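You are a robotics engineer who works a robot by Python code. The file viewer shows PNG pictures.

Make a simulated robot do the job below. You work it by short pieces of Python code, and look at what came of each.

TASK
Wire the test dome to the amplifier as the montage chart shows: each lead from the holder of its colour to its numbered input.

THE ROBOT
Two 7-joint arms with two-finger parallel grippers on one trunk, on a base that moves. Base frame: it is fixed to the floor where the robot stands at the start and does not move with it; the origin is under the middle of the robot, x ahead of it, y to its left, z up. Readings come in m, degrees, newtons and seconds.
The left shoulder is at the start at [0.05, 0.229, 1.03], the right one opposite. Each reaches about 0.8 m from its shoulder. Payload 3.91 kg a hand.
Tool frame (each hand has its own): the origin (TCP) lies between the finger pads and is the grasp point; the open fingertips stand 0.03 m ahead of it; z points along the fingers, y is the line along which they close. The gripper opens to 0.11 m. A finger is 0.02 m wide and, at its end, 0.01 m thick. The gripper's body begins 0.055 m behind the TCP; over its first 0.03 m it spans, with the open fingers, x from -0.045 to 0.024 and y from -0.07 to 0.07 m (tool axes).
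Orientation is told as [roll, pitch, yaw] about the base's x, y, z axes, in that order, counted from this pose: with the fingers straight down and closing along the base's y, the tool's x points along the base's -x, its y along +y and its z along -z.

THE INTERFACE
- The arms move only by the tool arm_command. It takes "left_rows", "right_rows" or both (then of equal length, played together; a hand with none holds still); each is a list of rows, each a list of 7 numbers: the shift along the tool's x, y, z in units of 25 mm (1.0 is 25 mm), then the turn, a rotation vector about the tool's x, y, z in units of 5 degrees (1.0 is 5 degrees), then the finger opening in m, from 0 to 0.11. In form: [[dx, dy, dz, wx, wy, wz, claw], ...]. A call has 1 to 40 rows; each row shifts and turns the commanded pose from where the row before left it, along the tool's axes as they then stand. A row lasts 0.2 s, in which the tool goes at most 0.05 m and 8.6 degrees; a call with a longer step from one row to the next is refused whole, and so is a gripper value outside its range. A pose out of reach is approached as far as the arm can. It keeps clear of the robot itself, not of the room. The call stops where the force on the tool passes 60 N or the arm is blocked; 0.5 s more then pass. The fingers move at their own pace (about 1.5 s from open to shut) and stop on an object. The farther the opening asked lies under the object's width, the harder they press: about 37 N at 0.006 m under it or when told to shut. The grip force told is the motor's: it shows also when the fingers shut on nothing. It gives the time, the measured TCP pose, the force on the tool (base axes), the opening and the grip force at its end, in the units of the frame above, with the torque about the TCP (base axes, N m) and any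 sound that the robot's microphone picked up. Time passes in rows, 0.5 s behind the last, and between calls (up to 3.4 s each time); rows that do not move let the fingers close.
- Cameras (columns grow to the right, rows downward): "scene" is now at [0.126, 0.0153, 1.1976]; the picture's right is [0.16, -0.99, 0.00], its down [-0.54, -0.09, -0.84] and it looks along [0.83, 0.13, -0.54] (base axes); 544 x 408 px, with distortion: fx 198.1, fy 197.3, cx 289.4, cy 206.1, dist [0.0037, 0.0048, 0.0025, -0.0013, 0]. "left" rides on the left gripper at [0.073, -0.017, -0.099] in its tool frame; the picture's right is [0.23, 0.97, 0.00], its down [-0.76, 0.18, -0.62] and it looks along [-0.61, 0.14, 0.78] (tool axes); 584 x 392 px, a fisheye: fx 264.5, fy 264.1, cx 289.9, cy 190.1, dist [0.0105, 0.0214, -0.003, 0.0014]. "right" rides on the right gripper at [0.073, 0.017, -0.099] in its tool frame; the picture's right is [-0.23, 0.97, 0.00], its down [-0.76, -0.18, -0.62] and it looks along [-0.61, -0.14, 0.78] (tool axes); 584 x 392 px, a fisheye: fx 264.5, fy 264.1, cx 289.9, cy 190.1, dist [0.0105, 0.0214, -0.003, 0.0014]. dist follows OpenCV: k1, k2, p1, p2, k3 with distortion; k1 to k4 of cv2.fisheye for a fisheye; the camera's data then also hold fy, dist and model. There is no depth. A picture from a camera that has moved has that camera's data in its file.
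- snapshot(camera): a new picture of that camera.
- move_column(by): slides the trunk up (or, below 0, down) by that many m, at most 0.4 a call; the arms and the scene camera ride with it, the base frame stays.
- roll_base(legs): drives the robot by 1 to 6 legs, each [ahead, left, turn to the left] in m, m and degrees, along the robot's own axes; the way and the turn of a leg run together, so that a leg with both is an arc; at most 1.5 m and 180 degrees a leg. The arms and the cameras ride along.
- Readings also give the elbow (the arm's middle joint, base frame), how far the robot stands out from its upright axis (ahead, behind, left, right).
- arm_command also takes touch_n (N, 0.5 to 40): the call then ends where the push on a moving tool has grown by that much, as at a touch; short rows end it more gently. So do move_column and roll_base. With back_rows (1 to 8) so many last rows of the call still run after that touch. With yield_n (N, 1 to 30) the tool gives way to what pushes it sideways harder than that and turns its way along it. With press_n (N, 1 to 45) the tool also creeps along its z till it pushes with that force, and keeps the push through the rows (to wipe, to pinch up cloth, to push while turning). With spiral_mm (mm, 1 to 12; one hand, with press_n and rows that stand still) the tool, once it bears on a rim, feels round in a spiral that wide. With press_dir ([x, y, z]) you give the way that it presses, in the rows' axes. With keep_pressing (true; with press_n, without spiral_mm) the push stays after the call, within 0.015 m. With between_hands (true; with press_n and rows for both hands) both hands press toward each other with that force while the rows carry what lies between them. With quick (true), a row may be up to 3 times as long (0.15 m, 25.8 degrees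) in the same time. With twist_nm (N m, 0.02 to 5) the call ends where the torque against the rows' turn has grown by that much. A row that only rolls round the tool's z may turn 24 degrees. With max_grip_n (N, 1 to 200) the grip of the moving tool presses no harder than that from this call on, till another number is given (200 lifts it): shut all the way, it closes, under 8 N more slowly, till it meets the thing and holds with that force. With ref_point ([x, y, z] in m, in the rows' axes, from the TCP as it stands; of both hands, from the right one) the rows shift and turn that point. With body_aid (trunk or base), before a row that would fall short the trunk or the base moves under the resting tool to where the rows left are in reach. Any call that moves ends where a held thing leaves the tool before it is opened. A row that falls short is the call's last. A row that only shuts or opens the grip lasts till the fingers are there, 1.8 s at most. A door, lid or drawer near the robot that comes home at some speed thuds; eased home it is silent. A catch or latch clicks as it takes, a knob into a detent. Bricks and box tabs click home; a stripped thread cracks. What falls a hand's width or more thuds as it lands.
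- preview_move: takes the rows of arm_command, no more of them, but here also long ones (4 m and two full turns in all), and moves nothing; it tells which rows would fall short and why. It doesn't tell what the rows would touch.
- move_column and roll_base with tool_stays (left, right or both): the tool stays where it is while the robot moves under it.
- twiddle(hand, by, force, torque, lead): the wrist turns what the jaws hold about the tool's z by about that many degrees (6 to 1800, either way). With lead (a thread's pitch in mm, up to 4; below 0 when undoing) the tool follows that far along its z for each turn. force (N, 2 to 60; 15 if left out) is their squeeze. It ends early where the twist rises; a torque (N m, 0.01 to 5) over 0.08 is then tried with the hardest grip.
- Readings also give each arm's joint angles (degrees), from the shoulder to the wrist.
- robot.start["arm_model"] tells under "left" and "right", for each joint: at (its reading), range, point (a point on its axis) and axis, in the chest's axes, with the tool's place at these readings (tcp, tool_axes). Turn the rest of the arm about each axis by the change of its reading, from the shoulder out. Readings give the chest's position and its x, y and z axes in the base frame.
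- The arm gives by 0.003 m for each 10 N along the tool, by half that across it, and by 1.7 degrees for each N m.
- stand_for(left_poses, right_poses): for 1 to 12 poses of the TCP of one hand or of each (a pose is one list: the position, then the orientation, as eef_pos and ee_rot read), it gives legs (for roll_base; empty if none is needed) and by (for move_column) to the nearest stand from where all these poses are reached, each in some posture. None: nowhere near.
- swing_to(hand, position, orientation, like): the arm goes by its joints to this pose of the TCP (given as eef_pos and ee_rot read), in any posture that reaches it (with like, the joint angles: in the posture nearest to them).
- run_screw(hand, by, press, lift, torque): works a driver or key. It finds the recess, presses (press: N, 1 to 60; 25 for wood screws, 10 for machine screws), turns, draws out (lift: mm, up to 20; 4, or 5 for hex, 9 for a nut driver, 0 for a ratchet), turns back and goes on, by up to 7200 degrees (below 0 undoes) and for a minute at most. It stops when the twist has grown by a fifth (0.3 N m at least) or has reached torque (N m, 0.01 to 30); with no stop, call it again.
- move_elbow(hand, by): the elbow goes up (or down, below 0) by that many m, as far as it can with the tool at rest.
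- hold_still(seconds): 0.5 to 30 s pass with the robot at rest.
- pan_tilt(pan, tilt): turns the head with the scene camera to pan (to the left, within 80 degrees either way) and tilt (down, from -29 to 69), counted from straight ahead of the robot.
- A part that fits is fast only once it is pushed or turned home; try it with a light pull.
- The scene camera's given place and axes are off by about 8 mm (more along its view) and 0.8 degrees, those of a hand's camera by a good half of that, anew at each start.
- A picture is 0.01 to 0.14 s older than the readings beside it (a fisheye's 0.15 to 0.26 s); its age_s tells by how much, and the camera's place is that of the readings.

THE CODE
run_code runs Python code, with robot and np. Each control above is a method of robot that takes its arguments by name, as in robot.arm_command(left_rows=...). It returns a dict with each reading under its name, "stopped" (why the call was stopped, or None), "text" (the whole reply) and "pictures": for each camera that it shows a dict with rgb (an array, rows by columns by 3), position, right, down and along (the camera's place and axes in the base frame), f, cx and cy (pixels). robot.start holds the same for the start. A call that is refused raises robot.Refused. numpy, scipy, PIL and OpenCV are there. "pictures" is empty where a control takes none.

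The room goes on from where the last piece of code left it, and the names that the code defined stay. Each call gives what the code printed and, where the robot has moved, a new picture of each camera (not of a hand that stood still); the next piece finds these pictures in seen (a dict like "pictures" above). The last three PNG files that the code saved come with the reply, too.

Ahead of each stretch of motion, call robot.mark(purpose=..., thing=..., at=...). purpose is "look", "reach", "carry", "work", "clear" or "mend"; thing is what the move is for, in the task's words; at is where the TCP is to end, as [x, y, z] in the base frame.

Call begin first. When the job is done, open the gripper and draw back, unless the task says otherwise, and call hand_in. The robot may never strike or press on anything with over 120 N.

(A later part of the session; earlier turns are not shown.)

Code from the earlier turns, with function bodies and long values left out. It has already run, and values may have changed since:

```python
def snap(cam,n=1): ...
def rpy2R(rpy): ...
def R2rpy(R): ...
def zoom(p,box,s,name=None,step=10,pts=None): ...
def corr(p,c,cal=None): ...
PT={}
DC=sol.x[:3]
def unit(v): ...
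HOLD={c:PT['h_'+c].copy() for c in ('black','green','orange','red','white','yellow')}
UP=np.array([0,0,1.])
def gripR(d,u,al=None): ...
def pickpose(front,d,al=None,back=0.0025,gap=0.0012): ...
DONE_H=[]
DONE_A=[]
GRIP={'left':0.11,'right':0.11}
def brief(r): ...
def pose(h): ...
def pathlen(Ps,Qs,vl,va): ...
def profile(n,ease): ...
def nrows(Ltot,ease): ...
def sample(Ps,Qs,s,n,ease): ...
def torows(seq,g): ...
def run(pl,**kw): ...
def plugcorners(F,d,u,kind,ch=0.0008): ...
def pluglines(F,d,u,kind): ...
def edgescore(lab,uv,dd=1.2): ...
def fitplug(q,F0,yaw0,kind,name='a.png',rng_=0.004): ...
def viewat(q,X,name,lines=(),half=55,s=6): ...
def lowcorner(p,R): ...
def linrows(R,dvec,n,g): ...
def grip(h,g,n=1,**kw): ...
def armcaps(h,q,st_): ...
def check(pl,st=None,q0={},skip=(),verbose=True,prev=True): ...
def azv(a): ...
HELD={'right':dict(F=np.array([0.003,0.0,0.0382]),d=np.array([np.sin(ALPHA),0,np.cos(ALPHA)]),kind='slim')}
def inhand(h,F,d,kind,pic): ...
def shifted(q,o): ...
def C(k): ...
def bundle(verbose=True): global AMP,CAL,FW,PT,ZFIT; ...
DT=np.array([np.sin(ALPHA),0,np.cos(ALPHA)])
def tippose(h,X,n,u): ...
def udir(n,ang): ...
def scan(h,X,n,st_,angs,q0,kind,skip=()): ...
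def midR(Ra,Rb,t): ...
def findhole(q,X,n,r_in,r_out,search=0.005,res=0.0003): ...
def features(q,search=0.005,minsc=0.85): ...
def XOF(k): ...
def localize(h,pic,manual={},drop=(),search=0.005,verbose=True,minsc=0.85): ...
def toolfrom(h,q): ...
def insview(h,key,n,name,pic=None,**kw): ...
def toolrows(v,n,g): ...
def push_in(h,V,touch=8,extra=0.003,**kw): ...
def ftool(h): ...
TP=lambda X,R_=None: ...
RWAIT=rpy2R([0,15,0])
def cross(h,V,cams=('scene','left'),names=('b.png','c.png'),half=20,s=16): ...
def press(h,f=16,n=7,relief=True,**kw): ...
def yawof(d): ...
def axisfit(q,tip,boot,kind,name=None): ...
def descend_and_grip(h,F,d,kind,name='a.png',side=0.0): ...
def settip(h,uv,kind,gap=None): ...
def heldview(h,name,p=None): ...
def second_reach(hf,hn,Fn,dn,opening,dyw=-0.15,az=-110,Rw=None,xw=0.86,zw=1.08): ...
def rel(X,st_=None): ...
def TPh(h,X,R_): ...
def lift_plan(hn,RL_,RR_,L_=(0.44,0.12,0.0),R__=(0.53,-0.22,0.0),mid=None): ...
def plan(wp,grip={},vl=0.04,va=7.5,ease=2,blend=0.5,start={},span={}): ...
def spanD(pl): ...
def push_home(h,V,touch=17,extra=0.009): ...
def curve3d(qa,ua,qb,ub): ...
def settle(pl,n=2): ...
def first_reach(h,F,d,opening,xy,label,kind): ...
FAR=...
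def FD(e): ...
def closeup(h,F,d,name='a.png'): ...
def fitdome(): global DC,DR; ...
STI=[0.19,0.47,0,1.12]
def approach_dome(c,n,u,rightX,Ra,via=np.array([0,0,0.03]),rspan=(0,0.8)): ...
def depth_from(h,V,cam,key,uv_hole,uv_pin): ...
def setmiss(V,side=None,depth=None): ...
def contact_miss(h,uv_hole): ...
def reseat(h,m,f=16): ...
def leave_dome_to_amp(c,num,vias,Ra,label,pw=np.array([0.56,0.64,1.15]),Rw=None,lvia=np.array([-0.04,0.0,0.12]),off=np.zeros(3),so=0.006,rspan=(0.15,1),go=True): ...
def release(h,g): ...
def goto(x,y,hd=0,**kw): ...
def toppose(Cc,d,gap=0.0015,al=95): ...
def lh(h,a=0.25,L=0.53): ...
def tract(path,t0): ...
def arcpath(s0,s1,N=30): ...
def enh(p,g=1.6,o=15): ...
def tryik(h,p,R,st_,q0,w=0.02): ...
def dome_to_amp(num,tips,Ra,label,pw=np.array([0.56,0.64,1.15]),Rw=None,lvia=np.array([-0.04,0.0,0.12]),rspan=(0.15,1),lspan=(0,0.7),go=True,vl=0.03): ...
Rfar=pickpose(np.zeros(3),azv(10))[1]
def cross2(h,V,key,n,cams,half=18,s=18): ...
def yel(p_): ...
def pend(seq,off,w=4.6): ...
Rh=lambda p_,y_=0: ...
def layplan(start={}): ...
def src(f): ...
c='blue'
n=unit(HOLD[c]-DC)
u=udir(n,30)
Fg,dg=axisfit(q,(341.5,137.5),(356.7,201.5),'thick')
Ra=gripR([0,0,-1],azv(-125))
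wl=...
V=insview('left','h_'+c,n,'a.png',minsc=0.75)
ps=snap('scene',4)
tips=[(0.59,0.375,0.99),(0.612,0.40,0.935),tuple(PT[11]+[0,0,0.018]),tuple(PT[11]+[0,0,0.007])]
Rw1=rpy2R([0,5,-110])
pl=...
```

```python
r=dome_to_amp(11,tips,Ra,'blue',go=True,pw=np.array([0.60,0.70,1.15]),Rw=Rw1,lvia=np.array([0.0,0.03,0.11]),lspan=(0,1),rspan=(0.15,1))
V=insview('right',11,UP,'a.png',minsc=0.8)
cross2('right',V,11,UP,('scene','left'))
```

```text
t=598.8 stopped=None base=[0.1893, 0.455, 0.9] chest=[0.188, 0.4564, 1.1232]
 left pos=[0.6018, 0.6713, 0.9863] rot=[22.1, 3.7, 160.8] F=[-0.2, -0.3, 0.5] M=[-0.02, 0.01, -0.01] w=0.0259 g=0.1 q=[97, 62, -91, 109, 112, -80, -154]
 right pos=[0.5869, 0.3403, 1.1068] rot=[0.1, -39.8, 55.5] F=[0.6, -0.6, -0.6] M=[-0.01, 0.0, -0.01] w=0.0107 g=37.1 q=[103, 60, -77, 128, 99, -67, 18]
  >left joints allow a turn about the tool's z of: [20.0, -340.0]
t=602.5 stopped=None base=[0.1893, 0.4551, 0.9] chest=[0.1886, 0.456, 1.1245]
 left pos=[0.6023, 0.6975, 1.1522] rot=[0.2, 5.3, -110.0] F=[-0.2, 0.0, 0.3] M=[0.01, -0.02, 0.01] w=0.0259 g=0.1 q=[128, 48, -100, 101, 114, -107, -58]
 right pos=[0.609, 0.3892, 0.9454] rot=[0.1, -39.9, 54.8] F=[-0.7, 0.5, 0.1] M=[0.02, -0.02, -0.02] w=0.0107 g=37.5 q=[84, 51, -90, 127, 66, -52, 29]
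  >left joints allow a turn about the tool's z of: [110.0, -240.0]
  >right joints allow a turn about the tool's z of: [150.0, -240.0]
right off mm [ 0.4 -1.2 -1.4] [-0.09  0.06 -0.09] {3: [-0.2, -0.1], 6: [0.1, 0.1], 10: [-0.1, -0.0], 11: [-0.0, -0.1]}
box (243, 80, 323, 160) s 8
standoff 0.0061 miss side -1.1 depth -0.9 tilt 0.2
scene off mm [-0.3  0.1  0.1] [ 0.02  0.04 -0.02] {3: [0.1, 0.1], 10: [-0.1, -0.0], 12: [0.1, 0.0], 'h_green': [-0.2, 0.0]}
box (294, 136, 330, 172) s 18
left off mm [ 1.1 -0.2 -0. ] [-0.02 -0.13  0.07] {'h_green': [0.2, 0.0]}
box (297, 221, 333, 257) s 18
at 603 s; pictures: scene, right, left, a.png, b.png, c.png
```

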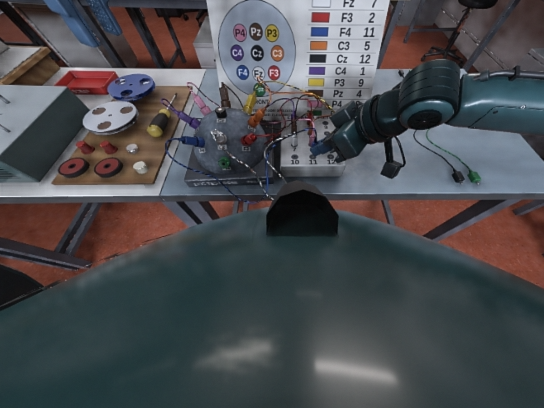

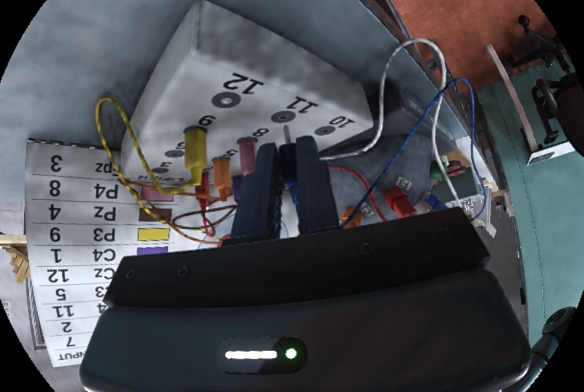

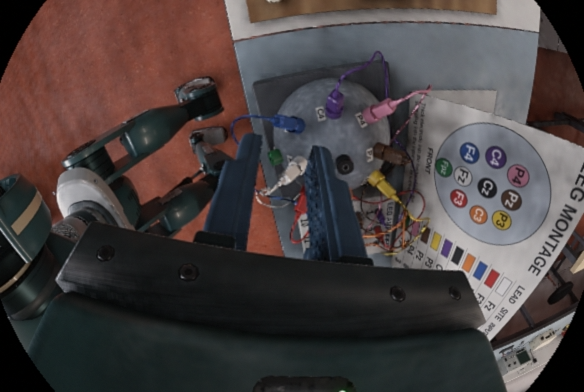

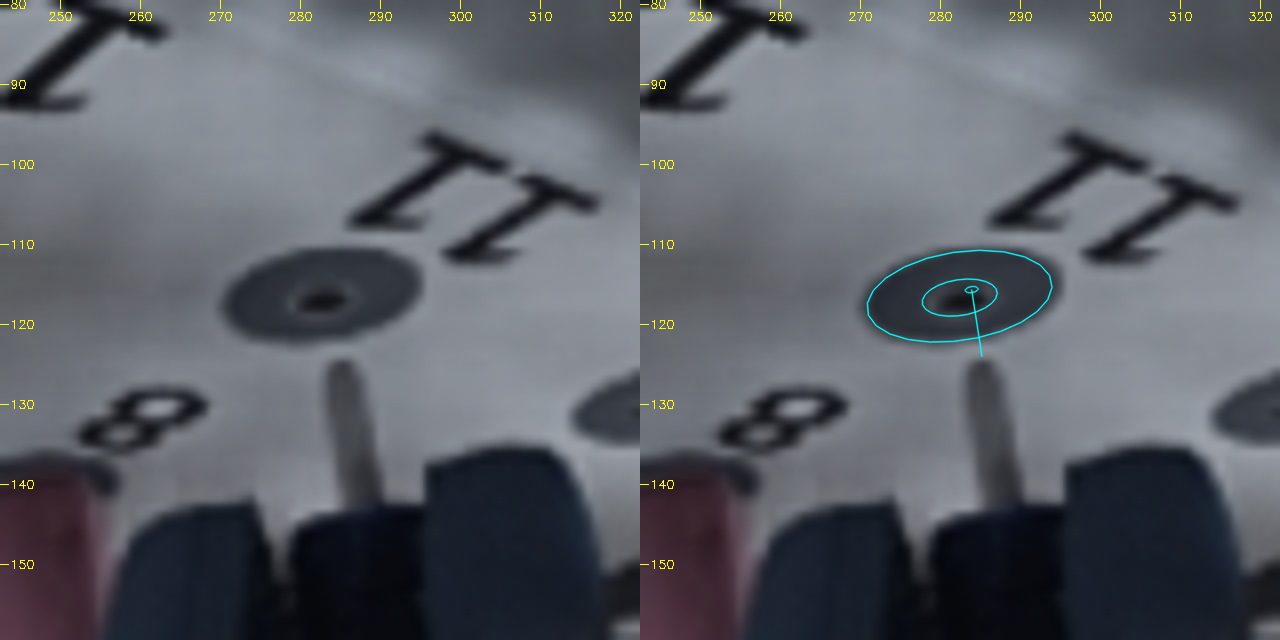

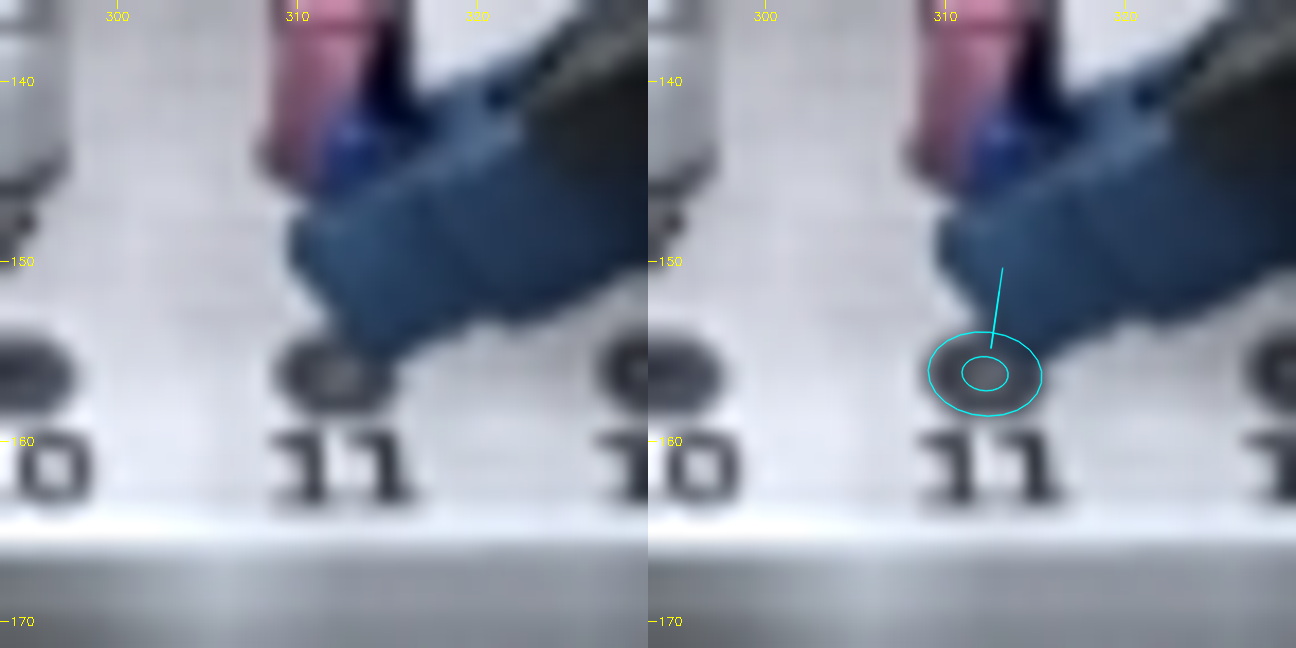

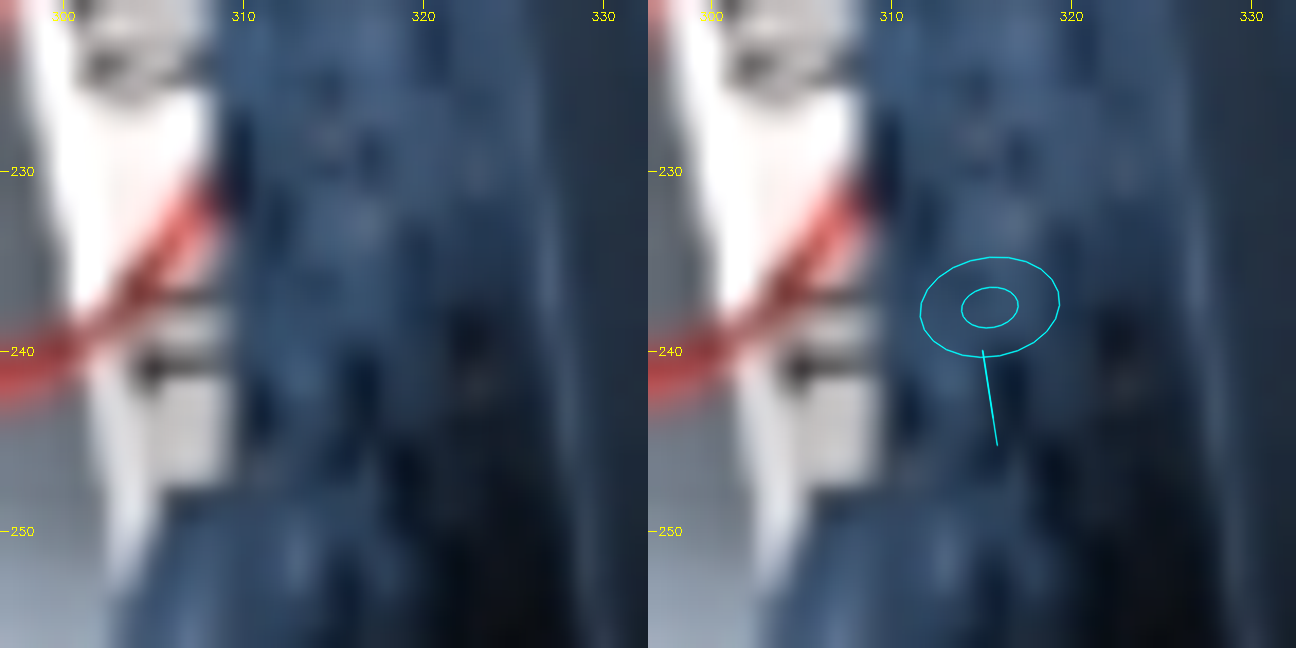

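```python
setmiss(V,side=-1.0,depth=-0.7)
robot.mark(purpose="work",thing="push blue plug into input 11",at=TPh('right',PT[11]-[0,0,0.014],Ra)[0].round(3).tolist())
r=push_home('right',V,touch=16,extra=0.012)
V2=insview('right',11,UP,'a.png',minsc=0.8,drop=(11,))
```

```text
t=607.0 stopped=stopped in row 20 (right hand): the force on the tool changed by as much as was asked; the commanded pose now lies on the row's line, as far along as the tool got base=[0.1893, 0.4551, 0.9] chest=[0.1883, 0.4561, 1.1244]
 left pos=[0.602, 0.6977, 1.1523] rot=[0.2, 5.3, -110.0] F=[1.0, 0.7, -0.4] M=[-0.01, 0.01, 0.0] w=0.0259 g=0.1 q=[128, 48, -99, 101, 114, -107, -58]
 right pos=[0.6111, 0.3898, 0.9243] rot=[0.3, -40.6, 54.6] F=[-2.5, 1.0, 3.5] M=[0.09, -0.01, 0.06] w=0.0107 g=37.4 q=[80, 51, -91, 126, 62, -49, 29]
  >right joints allow a turn about the tool's z of: [200.0, -250.0]
  >heard: snap
  >stopped in row 20 (right hand): the force on the tool changed by as much as was asked; the commanded pose now lies on the row's line, as far along as the tool got
force along pin 3.5 side 2.6 depth 0.6
right off mm [-0.2 -1.1 -1.8] [-0.05  0.13 -0.11] {3: [-0.3, -0.1], 6: [0.1, -0.1], 10: [0.0, 0.0]}
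box (246, 94, 326, 174) s 8
standoff -0.0145 miss side 0.1 depth 1.2 tilt 0.5
at 607 s; pictures: scene, right, a.png
```

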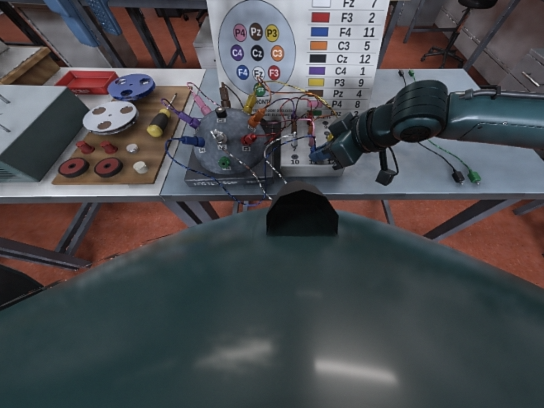

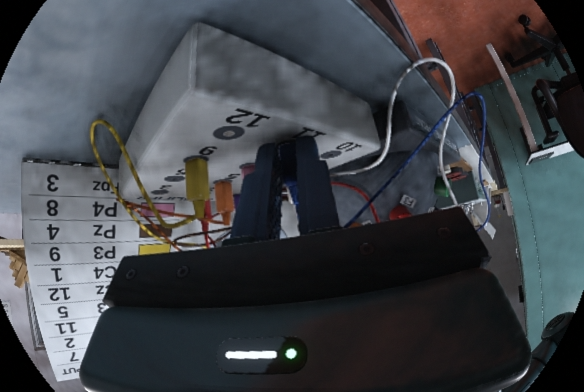

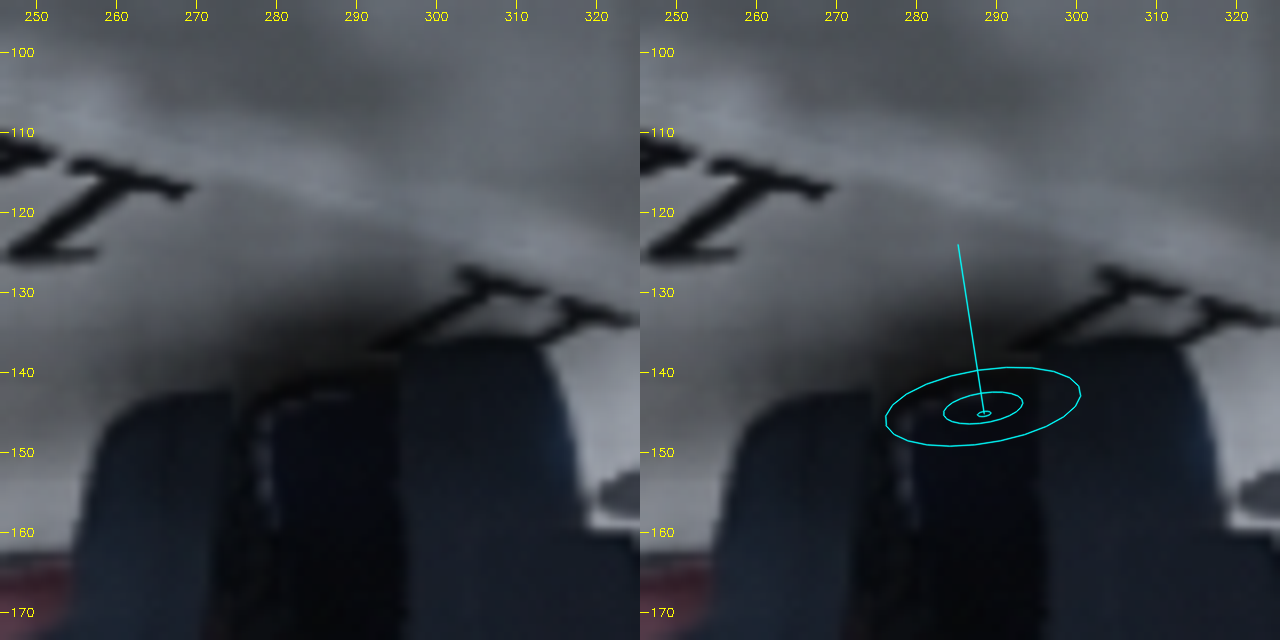

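```python
DONE_A.append(11)
robot.mark(purpose="clear",thing="blue lead's plug",at=[0.75,0.21,1.10])
r=brief(robot.arm_command(right_rows=toolrows(-DT*0.0012,1,0.0)+[[0,0,0,0,0,0,0.021]])); GRIP['right']=0.021
p,R=pose('right'); pl0,Rl0=pose('left'); print(R2rpy(Rfar))
pl=plan({'right':[(p-R[:,2]*0.05+[0,0,0.015],R),(np.array([0.62,0.29,1.06]),midR(R,Rfar,0.35)),(np.array([0.75,0.21,1.10]),Rfar)],'left':[(np.array([0.56,0.64,1.15]),RWAIT)]},grip={'right':0.024,'left':0.026},vl=0.035)
check(pl,prev=False)
```

```text
t=607.7 stopped=None base=[0.1894, 0.455, 0.9] chest=[0.1886, 0.4558, 1.1245]
 left pos=[0.6024, 0.6973, 1.1522] rot=[0.2, 5.3, -110.1] F=[-0.2, -0.3, 0.3] M=[-0.01, -0.01, 0.03] w=0.0259 g=0.1 q=[128, 48, -99, 101, 114, -107, -58]
 right pos=[0.6133, 0.3874, 0.9255] rot=[0.3, -40.2, 54.8] F=[-0.3, -0.6, -0.5] M=[0.0, 0.0, 0.0] w=0.0205 g=0.1 q=[81, 51, -91, 126, 63, -50, 28]
  >right joints allow a turn about the tool's z of: [200.0, -250.0]
[   0.   50. -170.]
right rows 24 marg 13 err 0.000 q [  99.   61.  -83.  111.   66.  -65. -134.] {'fing': (0.004, 'a11', 0), 'body': (0.069, 'amp', 0), 'cam': (0.092, 'amp', 0), 'arm': (0.115, 'amp', 0)}
left rows 24 marg 7 err 0.000 q [ 128.   41. -102.   98.  133. -107.   59.] {'fing': (0.124, 'hwhite', 21), 'body': (0.196, 'hwhite', 21), 'cam': (0.259, 'hwhite', 22), 'arm': (0.25, 'hwhite', 20)}
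arm-arm 0.271 at 16
at 608 s; pictures: scene, right
```

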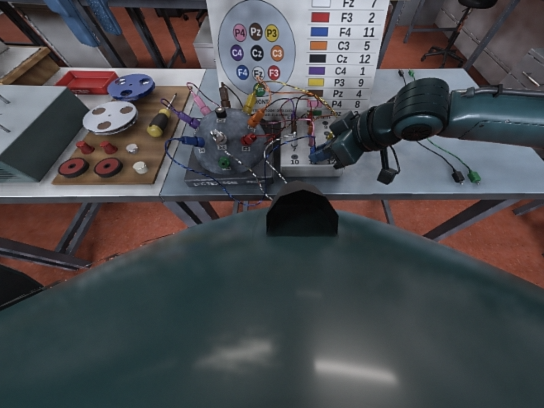

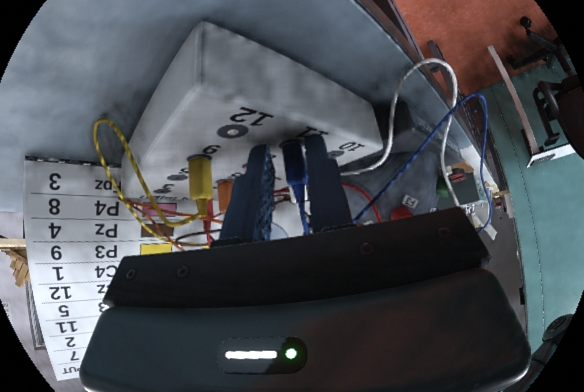

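```python
r=run(pl)
ps=snap('scene',4); zoom(enh(ps,1.2,0),(140,50,400,230),4,'b.png')
pl_=snap('left',4); zoom(enh(pl_,1.3,0),(60,60,420,260),3,'a.png')
```

```text
t=612.9 stopped=None base=[0.1894, 0.4551, 0.9] chest=[0.1887, 0.4542, 1.1265]
 left pos=[0.5624, 0.6404, 1.1497] rot=[-0.1, 14.7, 0.0] F=[-0.2, -0.1, -0.1] M=[-0.02, 0.04, -0.04] w=0.0259 g=0.1 q=[140, 37, -119, 98, 140, -100, 51]
 right pos=[0.7484, 0.2111, 1.0997] rot=[0.6, 49.7, -169.8] F=[0.4, -0.3, 0.0] M=[-0.01, 0.03, 0.02] w=0.0238 g=0.1 q=[105, 61, -90, 111, 66, -63, -132]
  >left joints allow a turn about the tool's z of: [230.0, -140.0]
  >right joints allow a turn about the tool's z of: [310.0, -40.0]
at 613 s; pictures: scene, right, left, b.png, a.png
```

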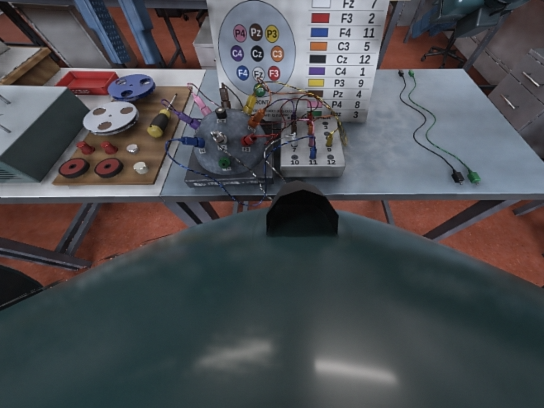

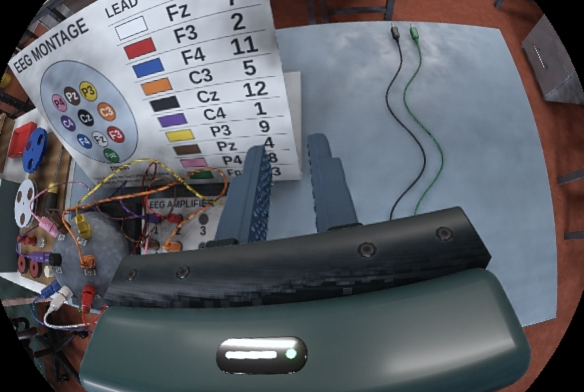

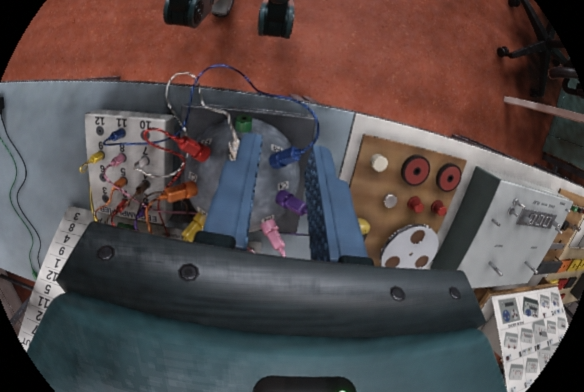

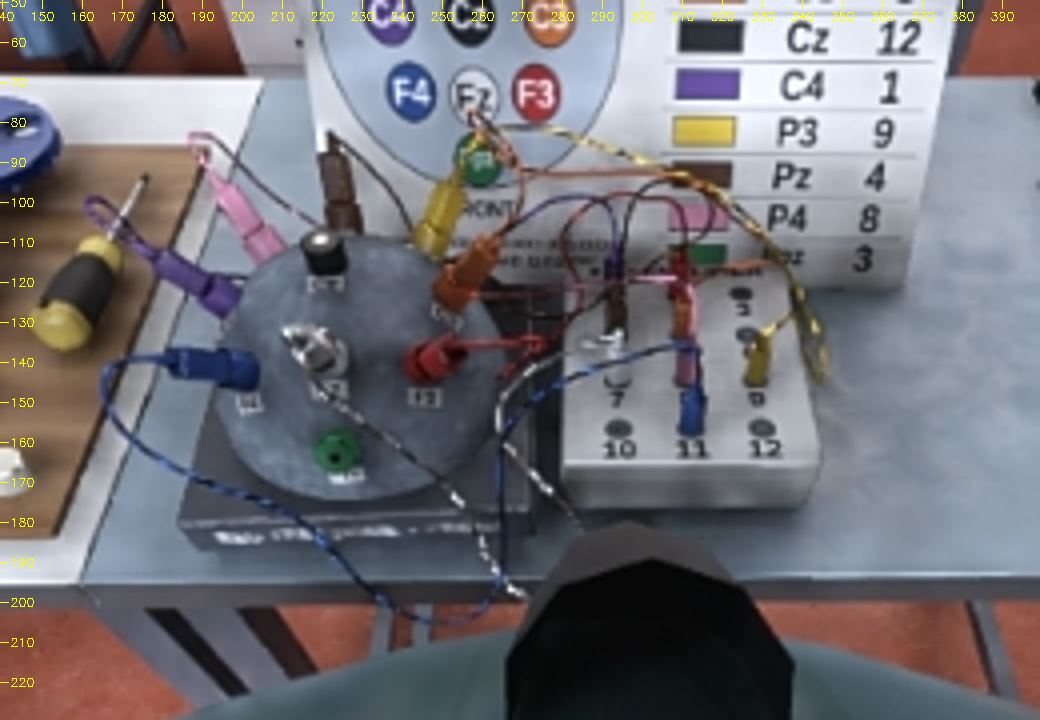

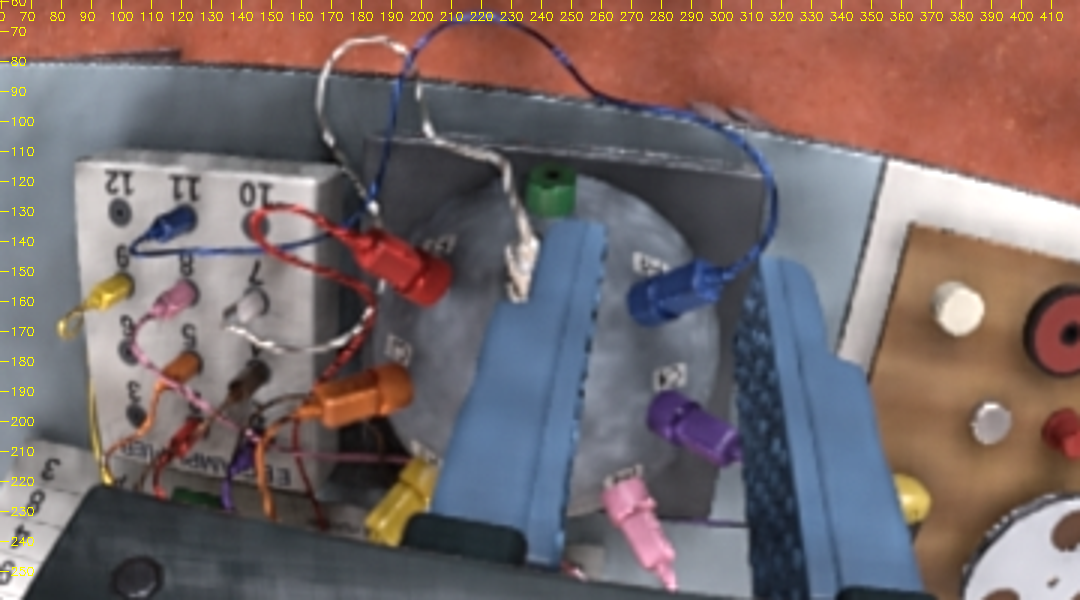

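```python
Ff,df=FD(FAR['green']); Fn,dn=Fg,dg
st_=[0.305,0.095,0,1.12]
tryik('right',*pickpose(Ff,df),st_,[77,5,-92,43,34,-52,-112]); tryik('left',*pickpose(Fn,dn),st_,[90,3,-113,73,143,-92,60])
robot.mark(purpose="reach",thing="green lead's slim plug",at=pickpose(Ff,df)[0].round(3).tolist())
r=goto(0.305,0.095,0)
pl_=snap('left',4); pr=snap('right',4); ps=snap('scene',4)
ql=corr(pl_,'left'); qr=corr(pr,'right'); qs=corr(ps,'scene')
viewat(qr,Ff-df*0.012,'a.png',pluglines(Ff,df,UP,'slim'),half=30,s=10); viewat(ql,Fn-dn*0.012,'b.png',pluglines(Fn,dn,UP,'thick'),half=35,s=9)
```

```text
right [1.059 0.029 0.878] [   0.   50. -178.] [  77.    2.  -88.   36.   43.  -42. -128.] 0.000 0.0 m 25.0 {'fing': (0.001, 'table'), 'body': (0.029, 'table'), 'cam': (0.128, 'table'), 'arm': (0.075, 'table')}
left [0.62  0.015 0.878] [-0. 50.  2.] [ 76.  -2. -93.  69. 125. -98.  74.] 0.000 0.0 m 17.0 {'fing': (0.001, 'table'), 'body': (0.029, 'table'), 'cam': (0.128, 'table'), 'arm': (0.075, 'table')}
t=616.7 stopped=None base=[0.3055, 0.0939, 0.7] chest=[0.3039, 0.0941, 1.1258]
 left pos=[0.6777, 0.2772, 1.1487] rot=[0.0, 14.9, -0.2] F=[0.5, 0.4, 0.6] M=[0.0, 0.0, -0.01] w=0.0259 g=0.2 q=[140, 37, -119, 98, 140, -100, 51]
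 right pos=[0.8623, -0.1521, 1.0992] rot=[0.4, 49.8, -170.3] F=[-0.6, 0.0, 0.3] M=[0.01, 0.03, 0.0] w=0.0238 g=0.0 q=[105, 61, -90, 111, 66, -63, -132]
box (182, 64, 242, 124) s 10
box (87, 7, 157, 77) s 9
at 617 s; pictures: scene, right, left, a.png, b.png
```

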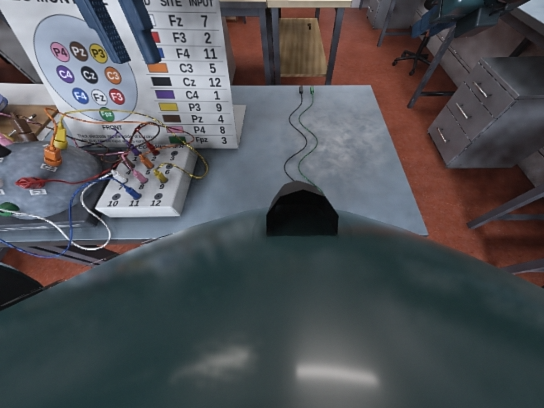

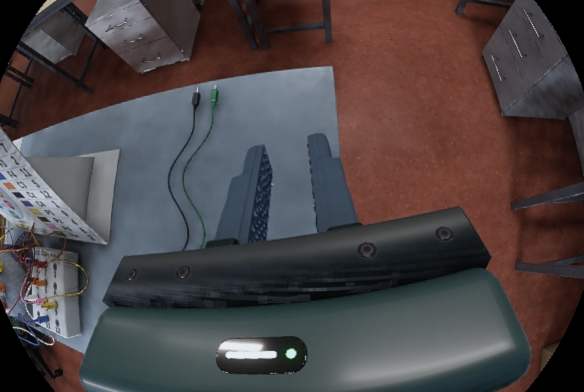

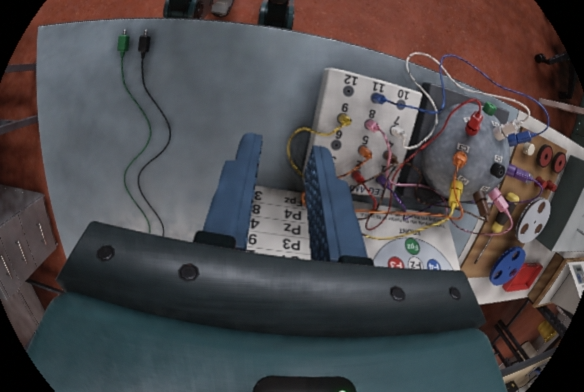

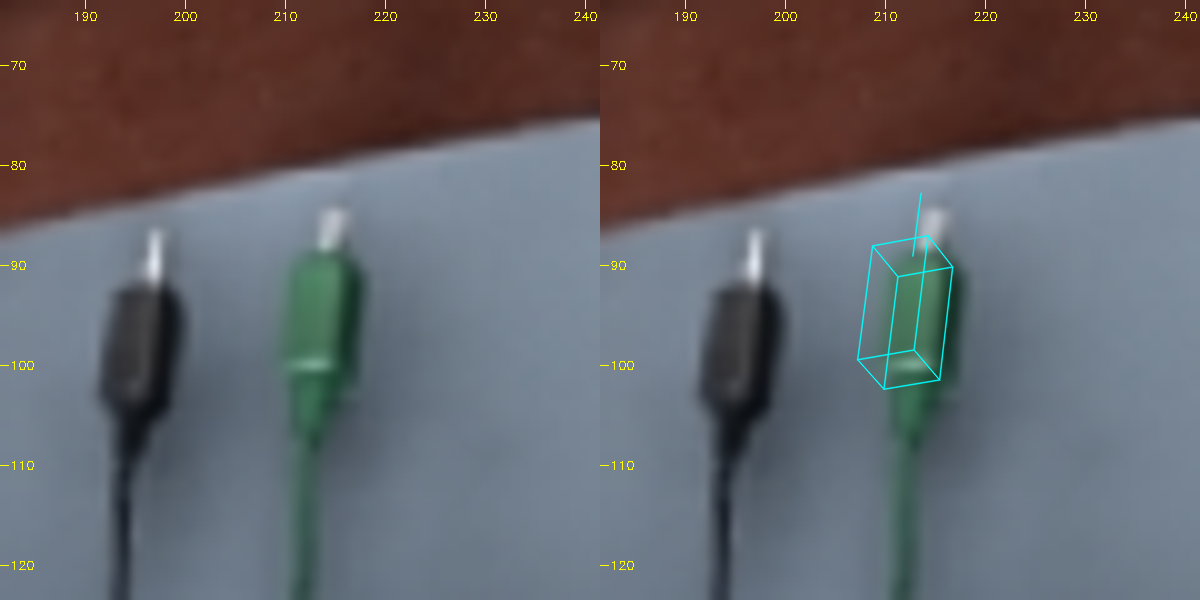

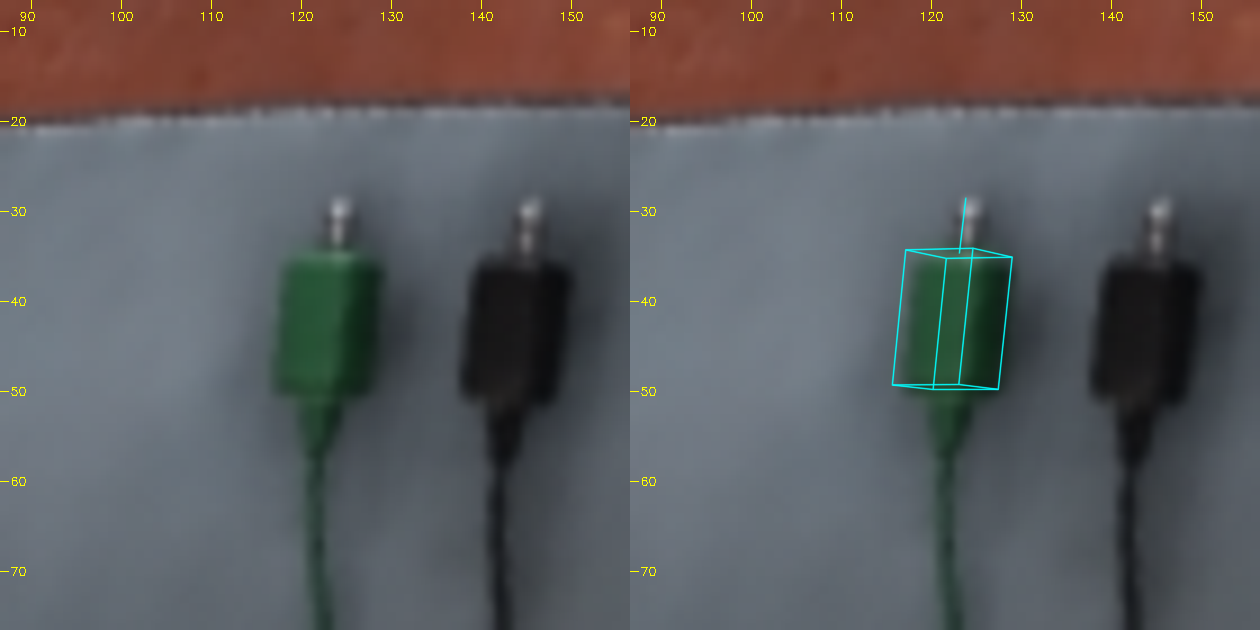

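```python
Ff,df=axisfit(qr,(215.2,84.0),(212.4,107.7),'slim'); df=azv(np.clip(yawof(df),-3,5))
pg,Rg=pickpose(Ff,df)
pl=plan({'right':[(pg+np.array([-0.04,-0.02,0.10]),Rg),(pg+np.array([-0.003,0,0.028]),Rg)]},grip={'right':0.022},vl=0.035)
check(pl,prev=False)
r=run(settle(pl,1)); pic=closeup('right',Ff,df)
```

```text
plug front [1.0889 0.0264 0.8555] yaw 2.1 len 0.0499
right rows 12 marg 29 err 0.000 q [  79.    6.  -88.   43.   43.  -46. -126.] {'fing': (0.029, 'table', 11), 'body': (0.057, 'table', 11), 'cam': (0.156, 'table', 11), 'arm': (0.103, 'table', 11)}
arm-arm 0.226 at 7
t=619.7 stopped=None base=[0.3056, 0.0936, 0.6] chest=[0.304, 0.0936, 1.1258]
 left pos=[0.6778, 0.2767, 1.1487] rot=[0.0, 14.9, -0.2] F=[0.0, -0.2, -0.6] M=[-0.03, 0.03, -0.01] w=0.0259 g=0.1 q=[140, 37, -119, 98, 140, -100, 51]
 right pos=[1.0531, 0.0271, 0.9058] rot=[-0.1, 50.0, -177.9] F=[-0.3, 0.8, -0.3] M=[0.01, 0.0, 0.0] w=0.0218 g=0.0 q=[82, 6, -95, 43, 48, -44, -124]
  >right joints allow a turn about the tool's z of: [340.0, -50.0]
at 620 s; pictures: scene, right, a.png
```

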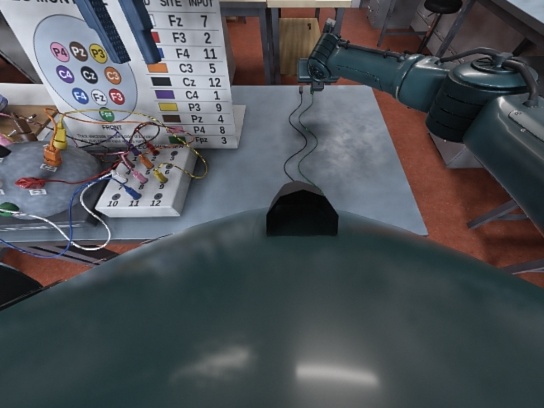

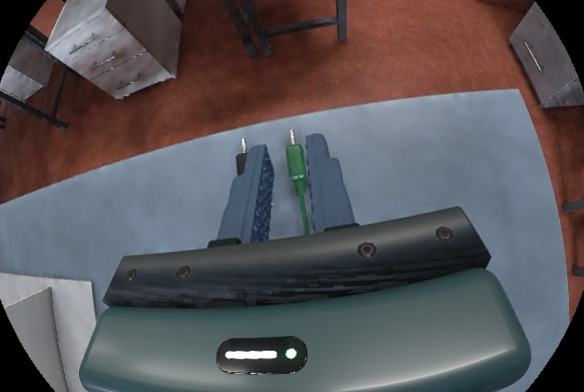

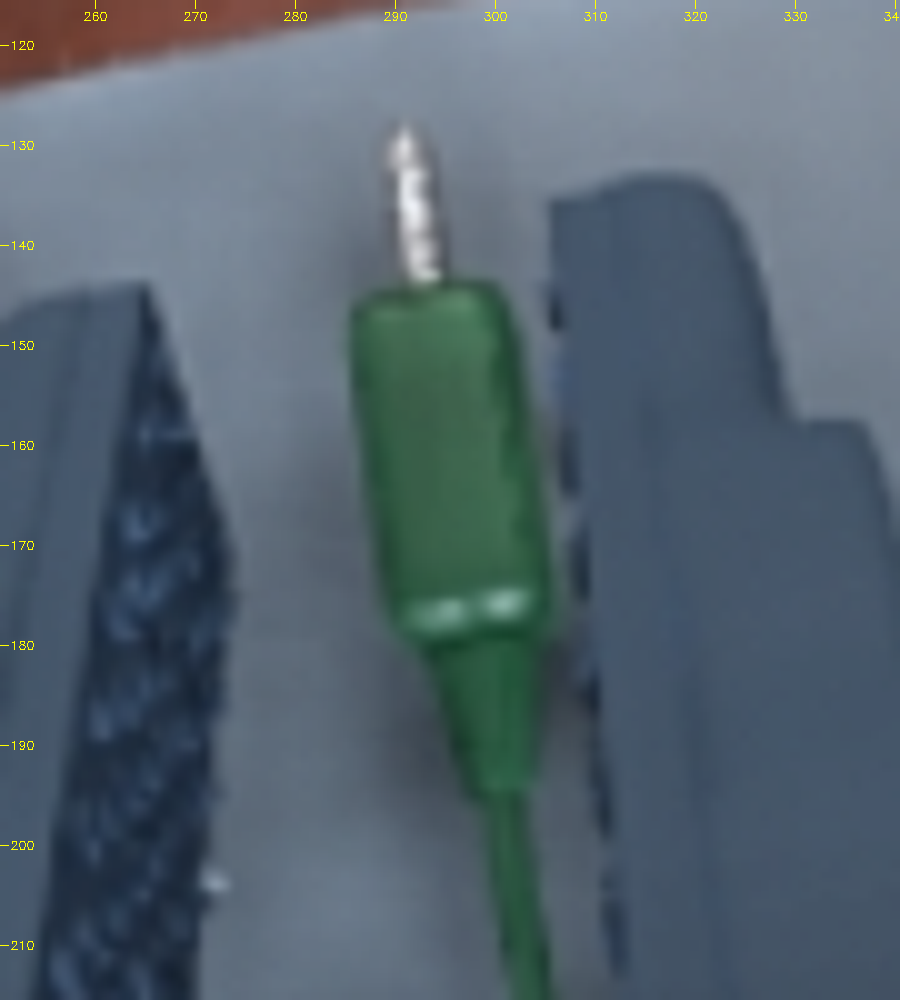

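```python
F,d=axisfit(corr(pic,'right'),(290.9,127.8),(300.7,195),'slim','b.png')
descend_and_grip('right',F,d,'slim')
```

```text
plug front [1.0928 0.0266 0.8555] yaw 1.5 len 0.0502
box (240, 106, 350, 216) s 6
t=623.1 stopped=None base=[0.3056, 0.0936, 0.6] chest=[0.3041, 0.0937, 1.1258]
 left pos=[0.6779, 0.2768, 1.1487] rot=[0.0, 14.9, -0.2] F=[-0.7, -0.2, 0.0] M=[0.01, 0.01, 0.0] w=0.0259 g=0.0 q=[140, 37, -119, 98, 140, -100, 51]
 right pos=[1.0624, 0.0276, 0.8764] rot=[0.0, 50.1, -178.6] F=[0.5, 0.0, 0.1] M=[-0.01, 0.03, -0.01] w=0.0218 g=0.1 q=[79, 1, -94, 32, 49, -39, -127]
  >right joints allow a turn about the tool's z of: [330.0, -50.0]
  >a touch in row 11; it went on from row 15
low corner z 0.8502
t=624.3 stopped=None base=[0.3056, 0.0936, 0.6] chest=[0.304, 0.0936, 1.1258]
 left pos=[0.6778, 0.2767, 1.1487] rot=[0.0, 14.9, -0.2] F=[0.0, -0.1, -1.2] M=[-0.06, -0.01, -0.03] w=0.0259 g=0.0 q=[140, 37, -119, 98, 140, -100, 51]
 right pos=[1.0623, 0.0276, 0.8766] rot=[0.0, 50.1, -178.6] F=[-0.4, -0.2, 0.2] M=[-0.03, 0.03, 0.04] w=0.0107 g=36.6 q=[79, 1, -94, 32, 49, -39, -127]
  >right joints allow a turn about the tool's z of: [330.0, -50.0]
right tip [ 0.0116 -0.0001  0.0511] front [ 0.0026 -0.0001  0.0403]
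at 624 s; pictures: scene, right, b.png, a.png
```

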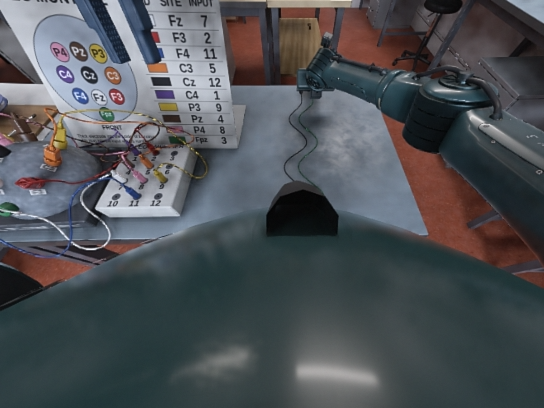

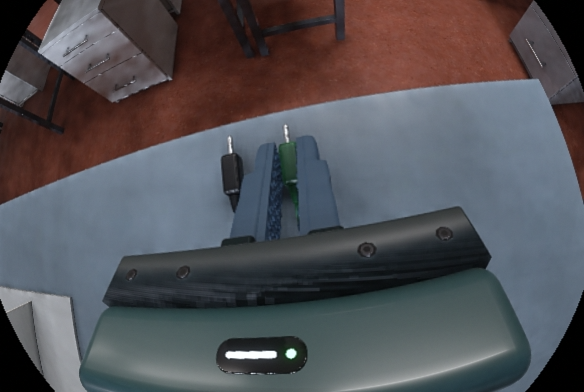

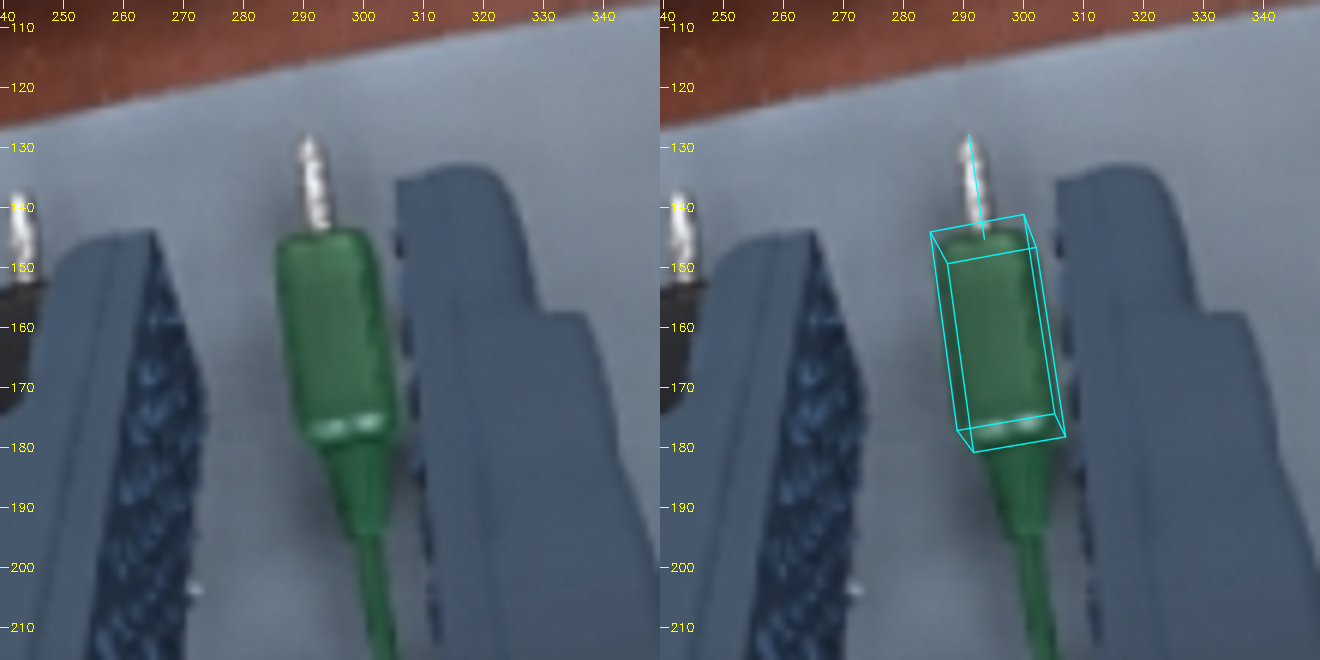

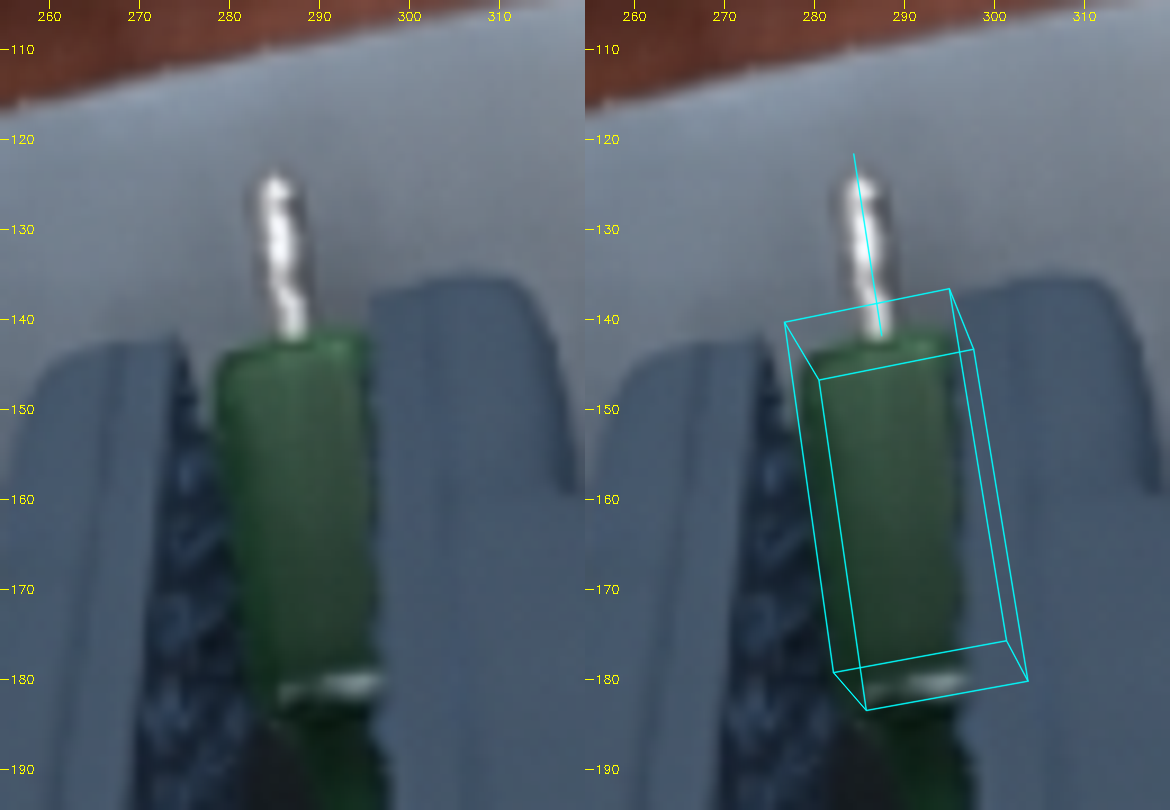

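```python
settip('right',(284.9,123.5),'slim'); print('front ahead of finger corner',HELD['right']['F']@DT-np.array([0.01,0,0.03])@DT)
c='green'; n=unit(HOLD[c]-DC); print(n)
for q0 in ([80,20,-90,90,60,-70,-60],[120,40,-110,120,100,-80,100]):
    scan('left',HOLD[c],n,STI,[-120,-90,-60,-30,0,30,60,75,90,105,120],q0,'thick',('h'+c,))
for a in (0,30,60,90): print(a,R2rpy(gripR(-n,udir(n,a))))
for az in (-130,-115,-100,-85):
    Ra=gripR([0,0,-1],azv(az)); p_,R_=TPh('right',PT[3]-np.array([0,0,0.014]),Ra); print(az,end=' '); tryik('right',p_,R_,STI,[60,20,-90,70,100,-60,60],0.011)
```

```text
right tip [0.0106 0.0001 0.0499] front [0.0016 0.0001 0.0392]
front ahead of finger corner 0.0016708408592576163
[-0.908  -0.0574  0.4149]
-90 q [ 116.  -16. -131.  121.   84. -108. -110.] m7 wrist [0.42 0.44 1.  ] cam [0.53 0.45 0.96] {'fing': (0.018, 'dome'), 'body': (0.054, 'hred'), 'cam': (0.066, 'amp'), 'arm': (0.109, 'hred')}
-60 q [ 121.   -2. -124.  125.   86.  -96.  -98.] m19 wrist [0.45 0.47 1.06] cam [0.56 0.48 1.03] {'fing': (0.018, 'dome'), 'body': (0.055, 'hred'), 'cam': (0.067, 'hred'), 'arm': (0.096, 'hred')}
-30 q [ 119.   18. -117.  131.   81.  -89.  -86.] m13 wrist [0.46 0.52 1.11] cam [0.57 0.54 1.07] {'fing': (0.018, 'dome'), 'body': (0.042, 'hwhite'), 'cam': (0.075, 'hred'), 'arm': (0.094, 'hwhite')}
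0 q [ 107.   41. -104.  139.   71.  -84.  -77.] m5 wrist [0.47 0.59 1.13] cam [0.57 0.61 1.08] {'fing': (0.018, 'dome'), 'body': (0.04, 'hwhite'), 'cam': (0.069, 'hwhite'), 'arm': (0.087, 'hwhite')}
-120 q [ -9.  -2. -53. 121. -96. -87. 115.] m21 wrist [0.39 0.46 0.93] cam [0.5  0.46 0.9 ] {'fing': (0.018, 'dome'), 'body': (0.067, 'plate'), 'cam': (0.046, 'table'), 'arm': (0.104, 'plate')}
-90 q [  -3.  -13.  -50.  121.  -88. -101.  125.] m10 wrist [0.42 0.44 1.  ] cam [0.53 0.45 0.96] {'fing': (0.018, 'dome'), 'body': (0.054, 'hred'), 'cam': (0.066, 'amp'), 'arm': (0.109, 'hred')}
-60 q [   4.  -22.  -43.  125.  -78. -112.  137.] m1 wrist [0.45 0.47 1.06] cam [0.56 0.48 1.03] {'fing': (0.018, 'dome'), 'body': (0.055, 'hred'), 'cam': (0.067, 'hred'), 'arm': (0.096, 'hred')}
0 [   0.       25.484  -176.3852]
30 [  28.8923   19.687  -152.3812]
60 [  52.2413    4.6902 -134.6535]
90 [  70.7424  -15.4694 -123.7452]
-130 right [0.73  0.351 0.924] [  0. -40.  50.] [ 66.  45. -67. 102.  73. -58.   3.] 0.000 0.0 m 42.0 {'fing': (0.001, 'amp'), 'body': (0.03, 'a9'), 'cam': (0.069, 'amp'), 'arm': (0.088, 'a9')}
-115 right [0.735 0.348 0.924] [ -0. -40.  65.] [ 65.  43. -63.  94.  87. -62. -23.] 0.000 0.0 m 50.0 {'fing': (0.001, 'amp'), 'body': (0.04, 'a9'), 'cam': (0.082, 'table'), 'arm': (0.102, 'a9')}
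-100 right [0.741 0.346 0.924] [ -0. -40.  80.] [ 67.  39. -63.  83.  98. -70. -45.] 0.000 0.0 m 45.0 {'fing': (0.001, 'amp'), 'body': (0.051, 'chart'), 'cam': (0.082, 'table'), 'arm': (0.11, 'chart')}
-85 right [0.748 0.346 0.924] [ -0. -40.  95.] [ 71.  34. -66.  71. 107. -79. -65.] 0.000 0.0 m 36.0 {'fing': (0.001, 'amp'), 'body': (0.032, 'chart'), 'cam': (0.073, 'chart'), 'arm': (0.083, 'chart')}
at 624 s; pictures: none, as the robot has not moved
```

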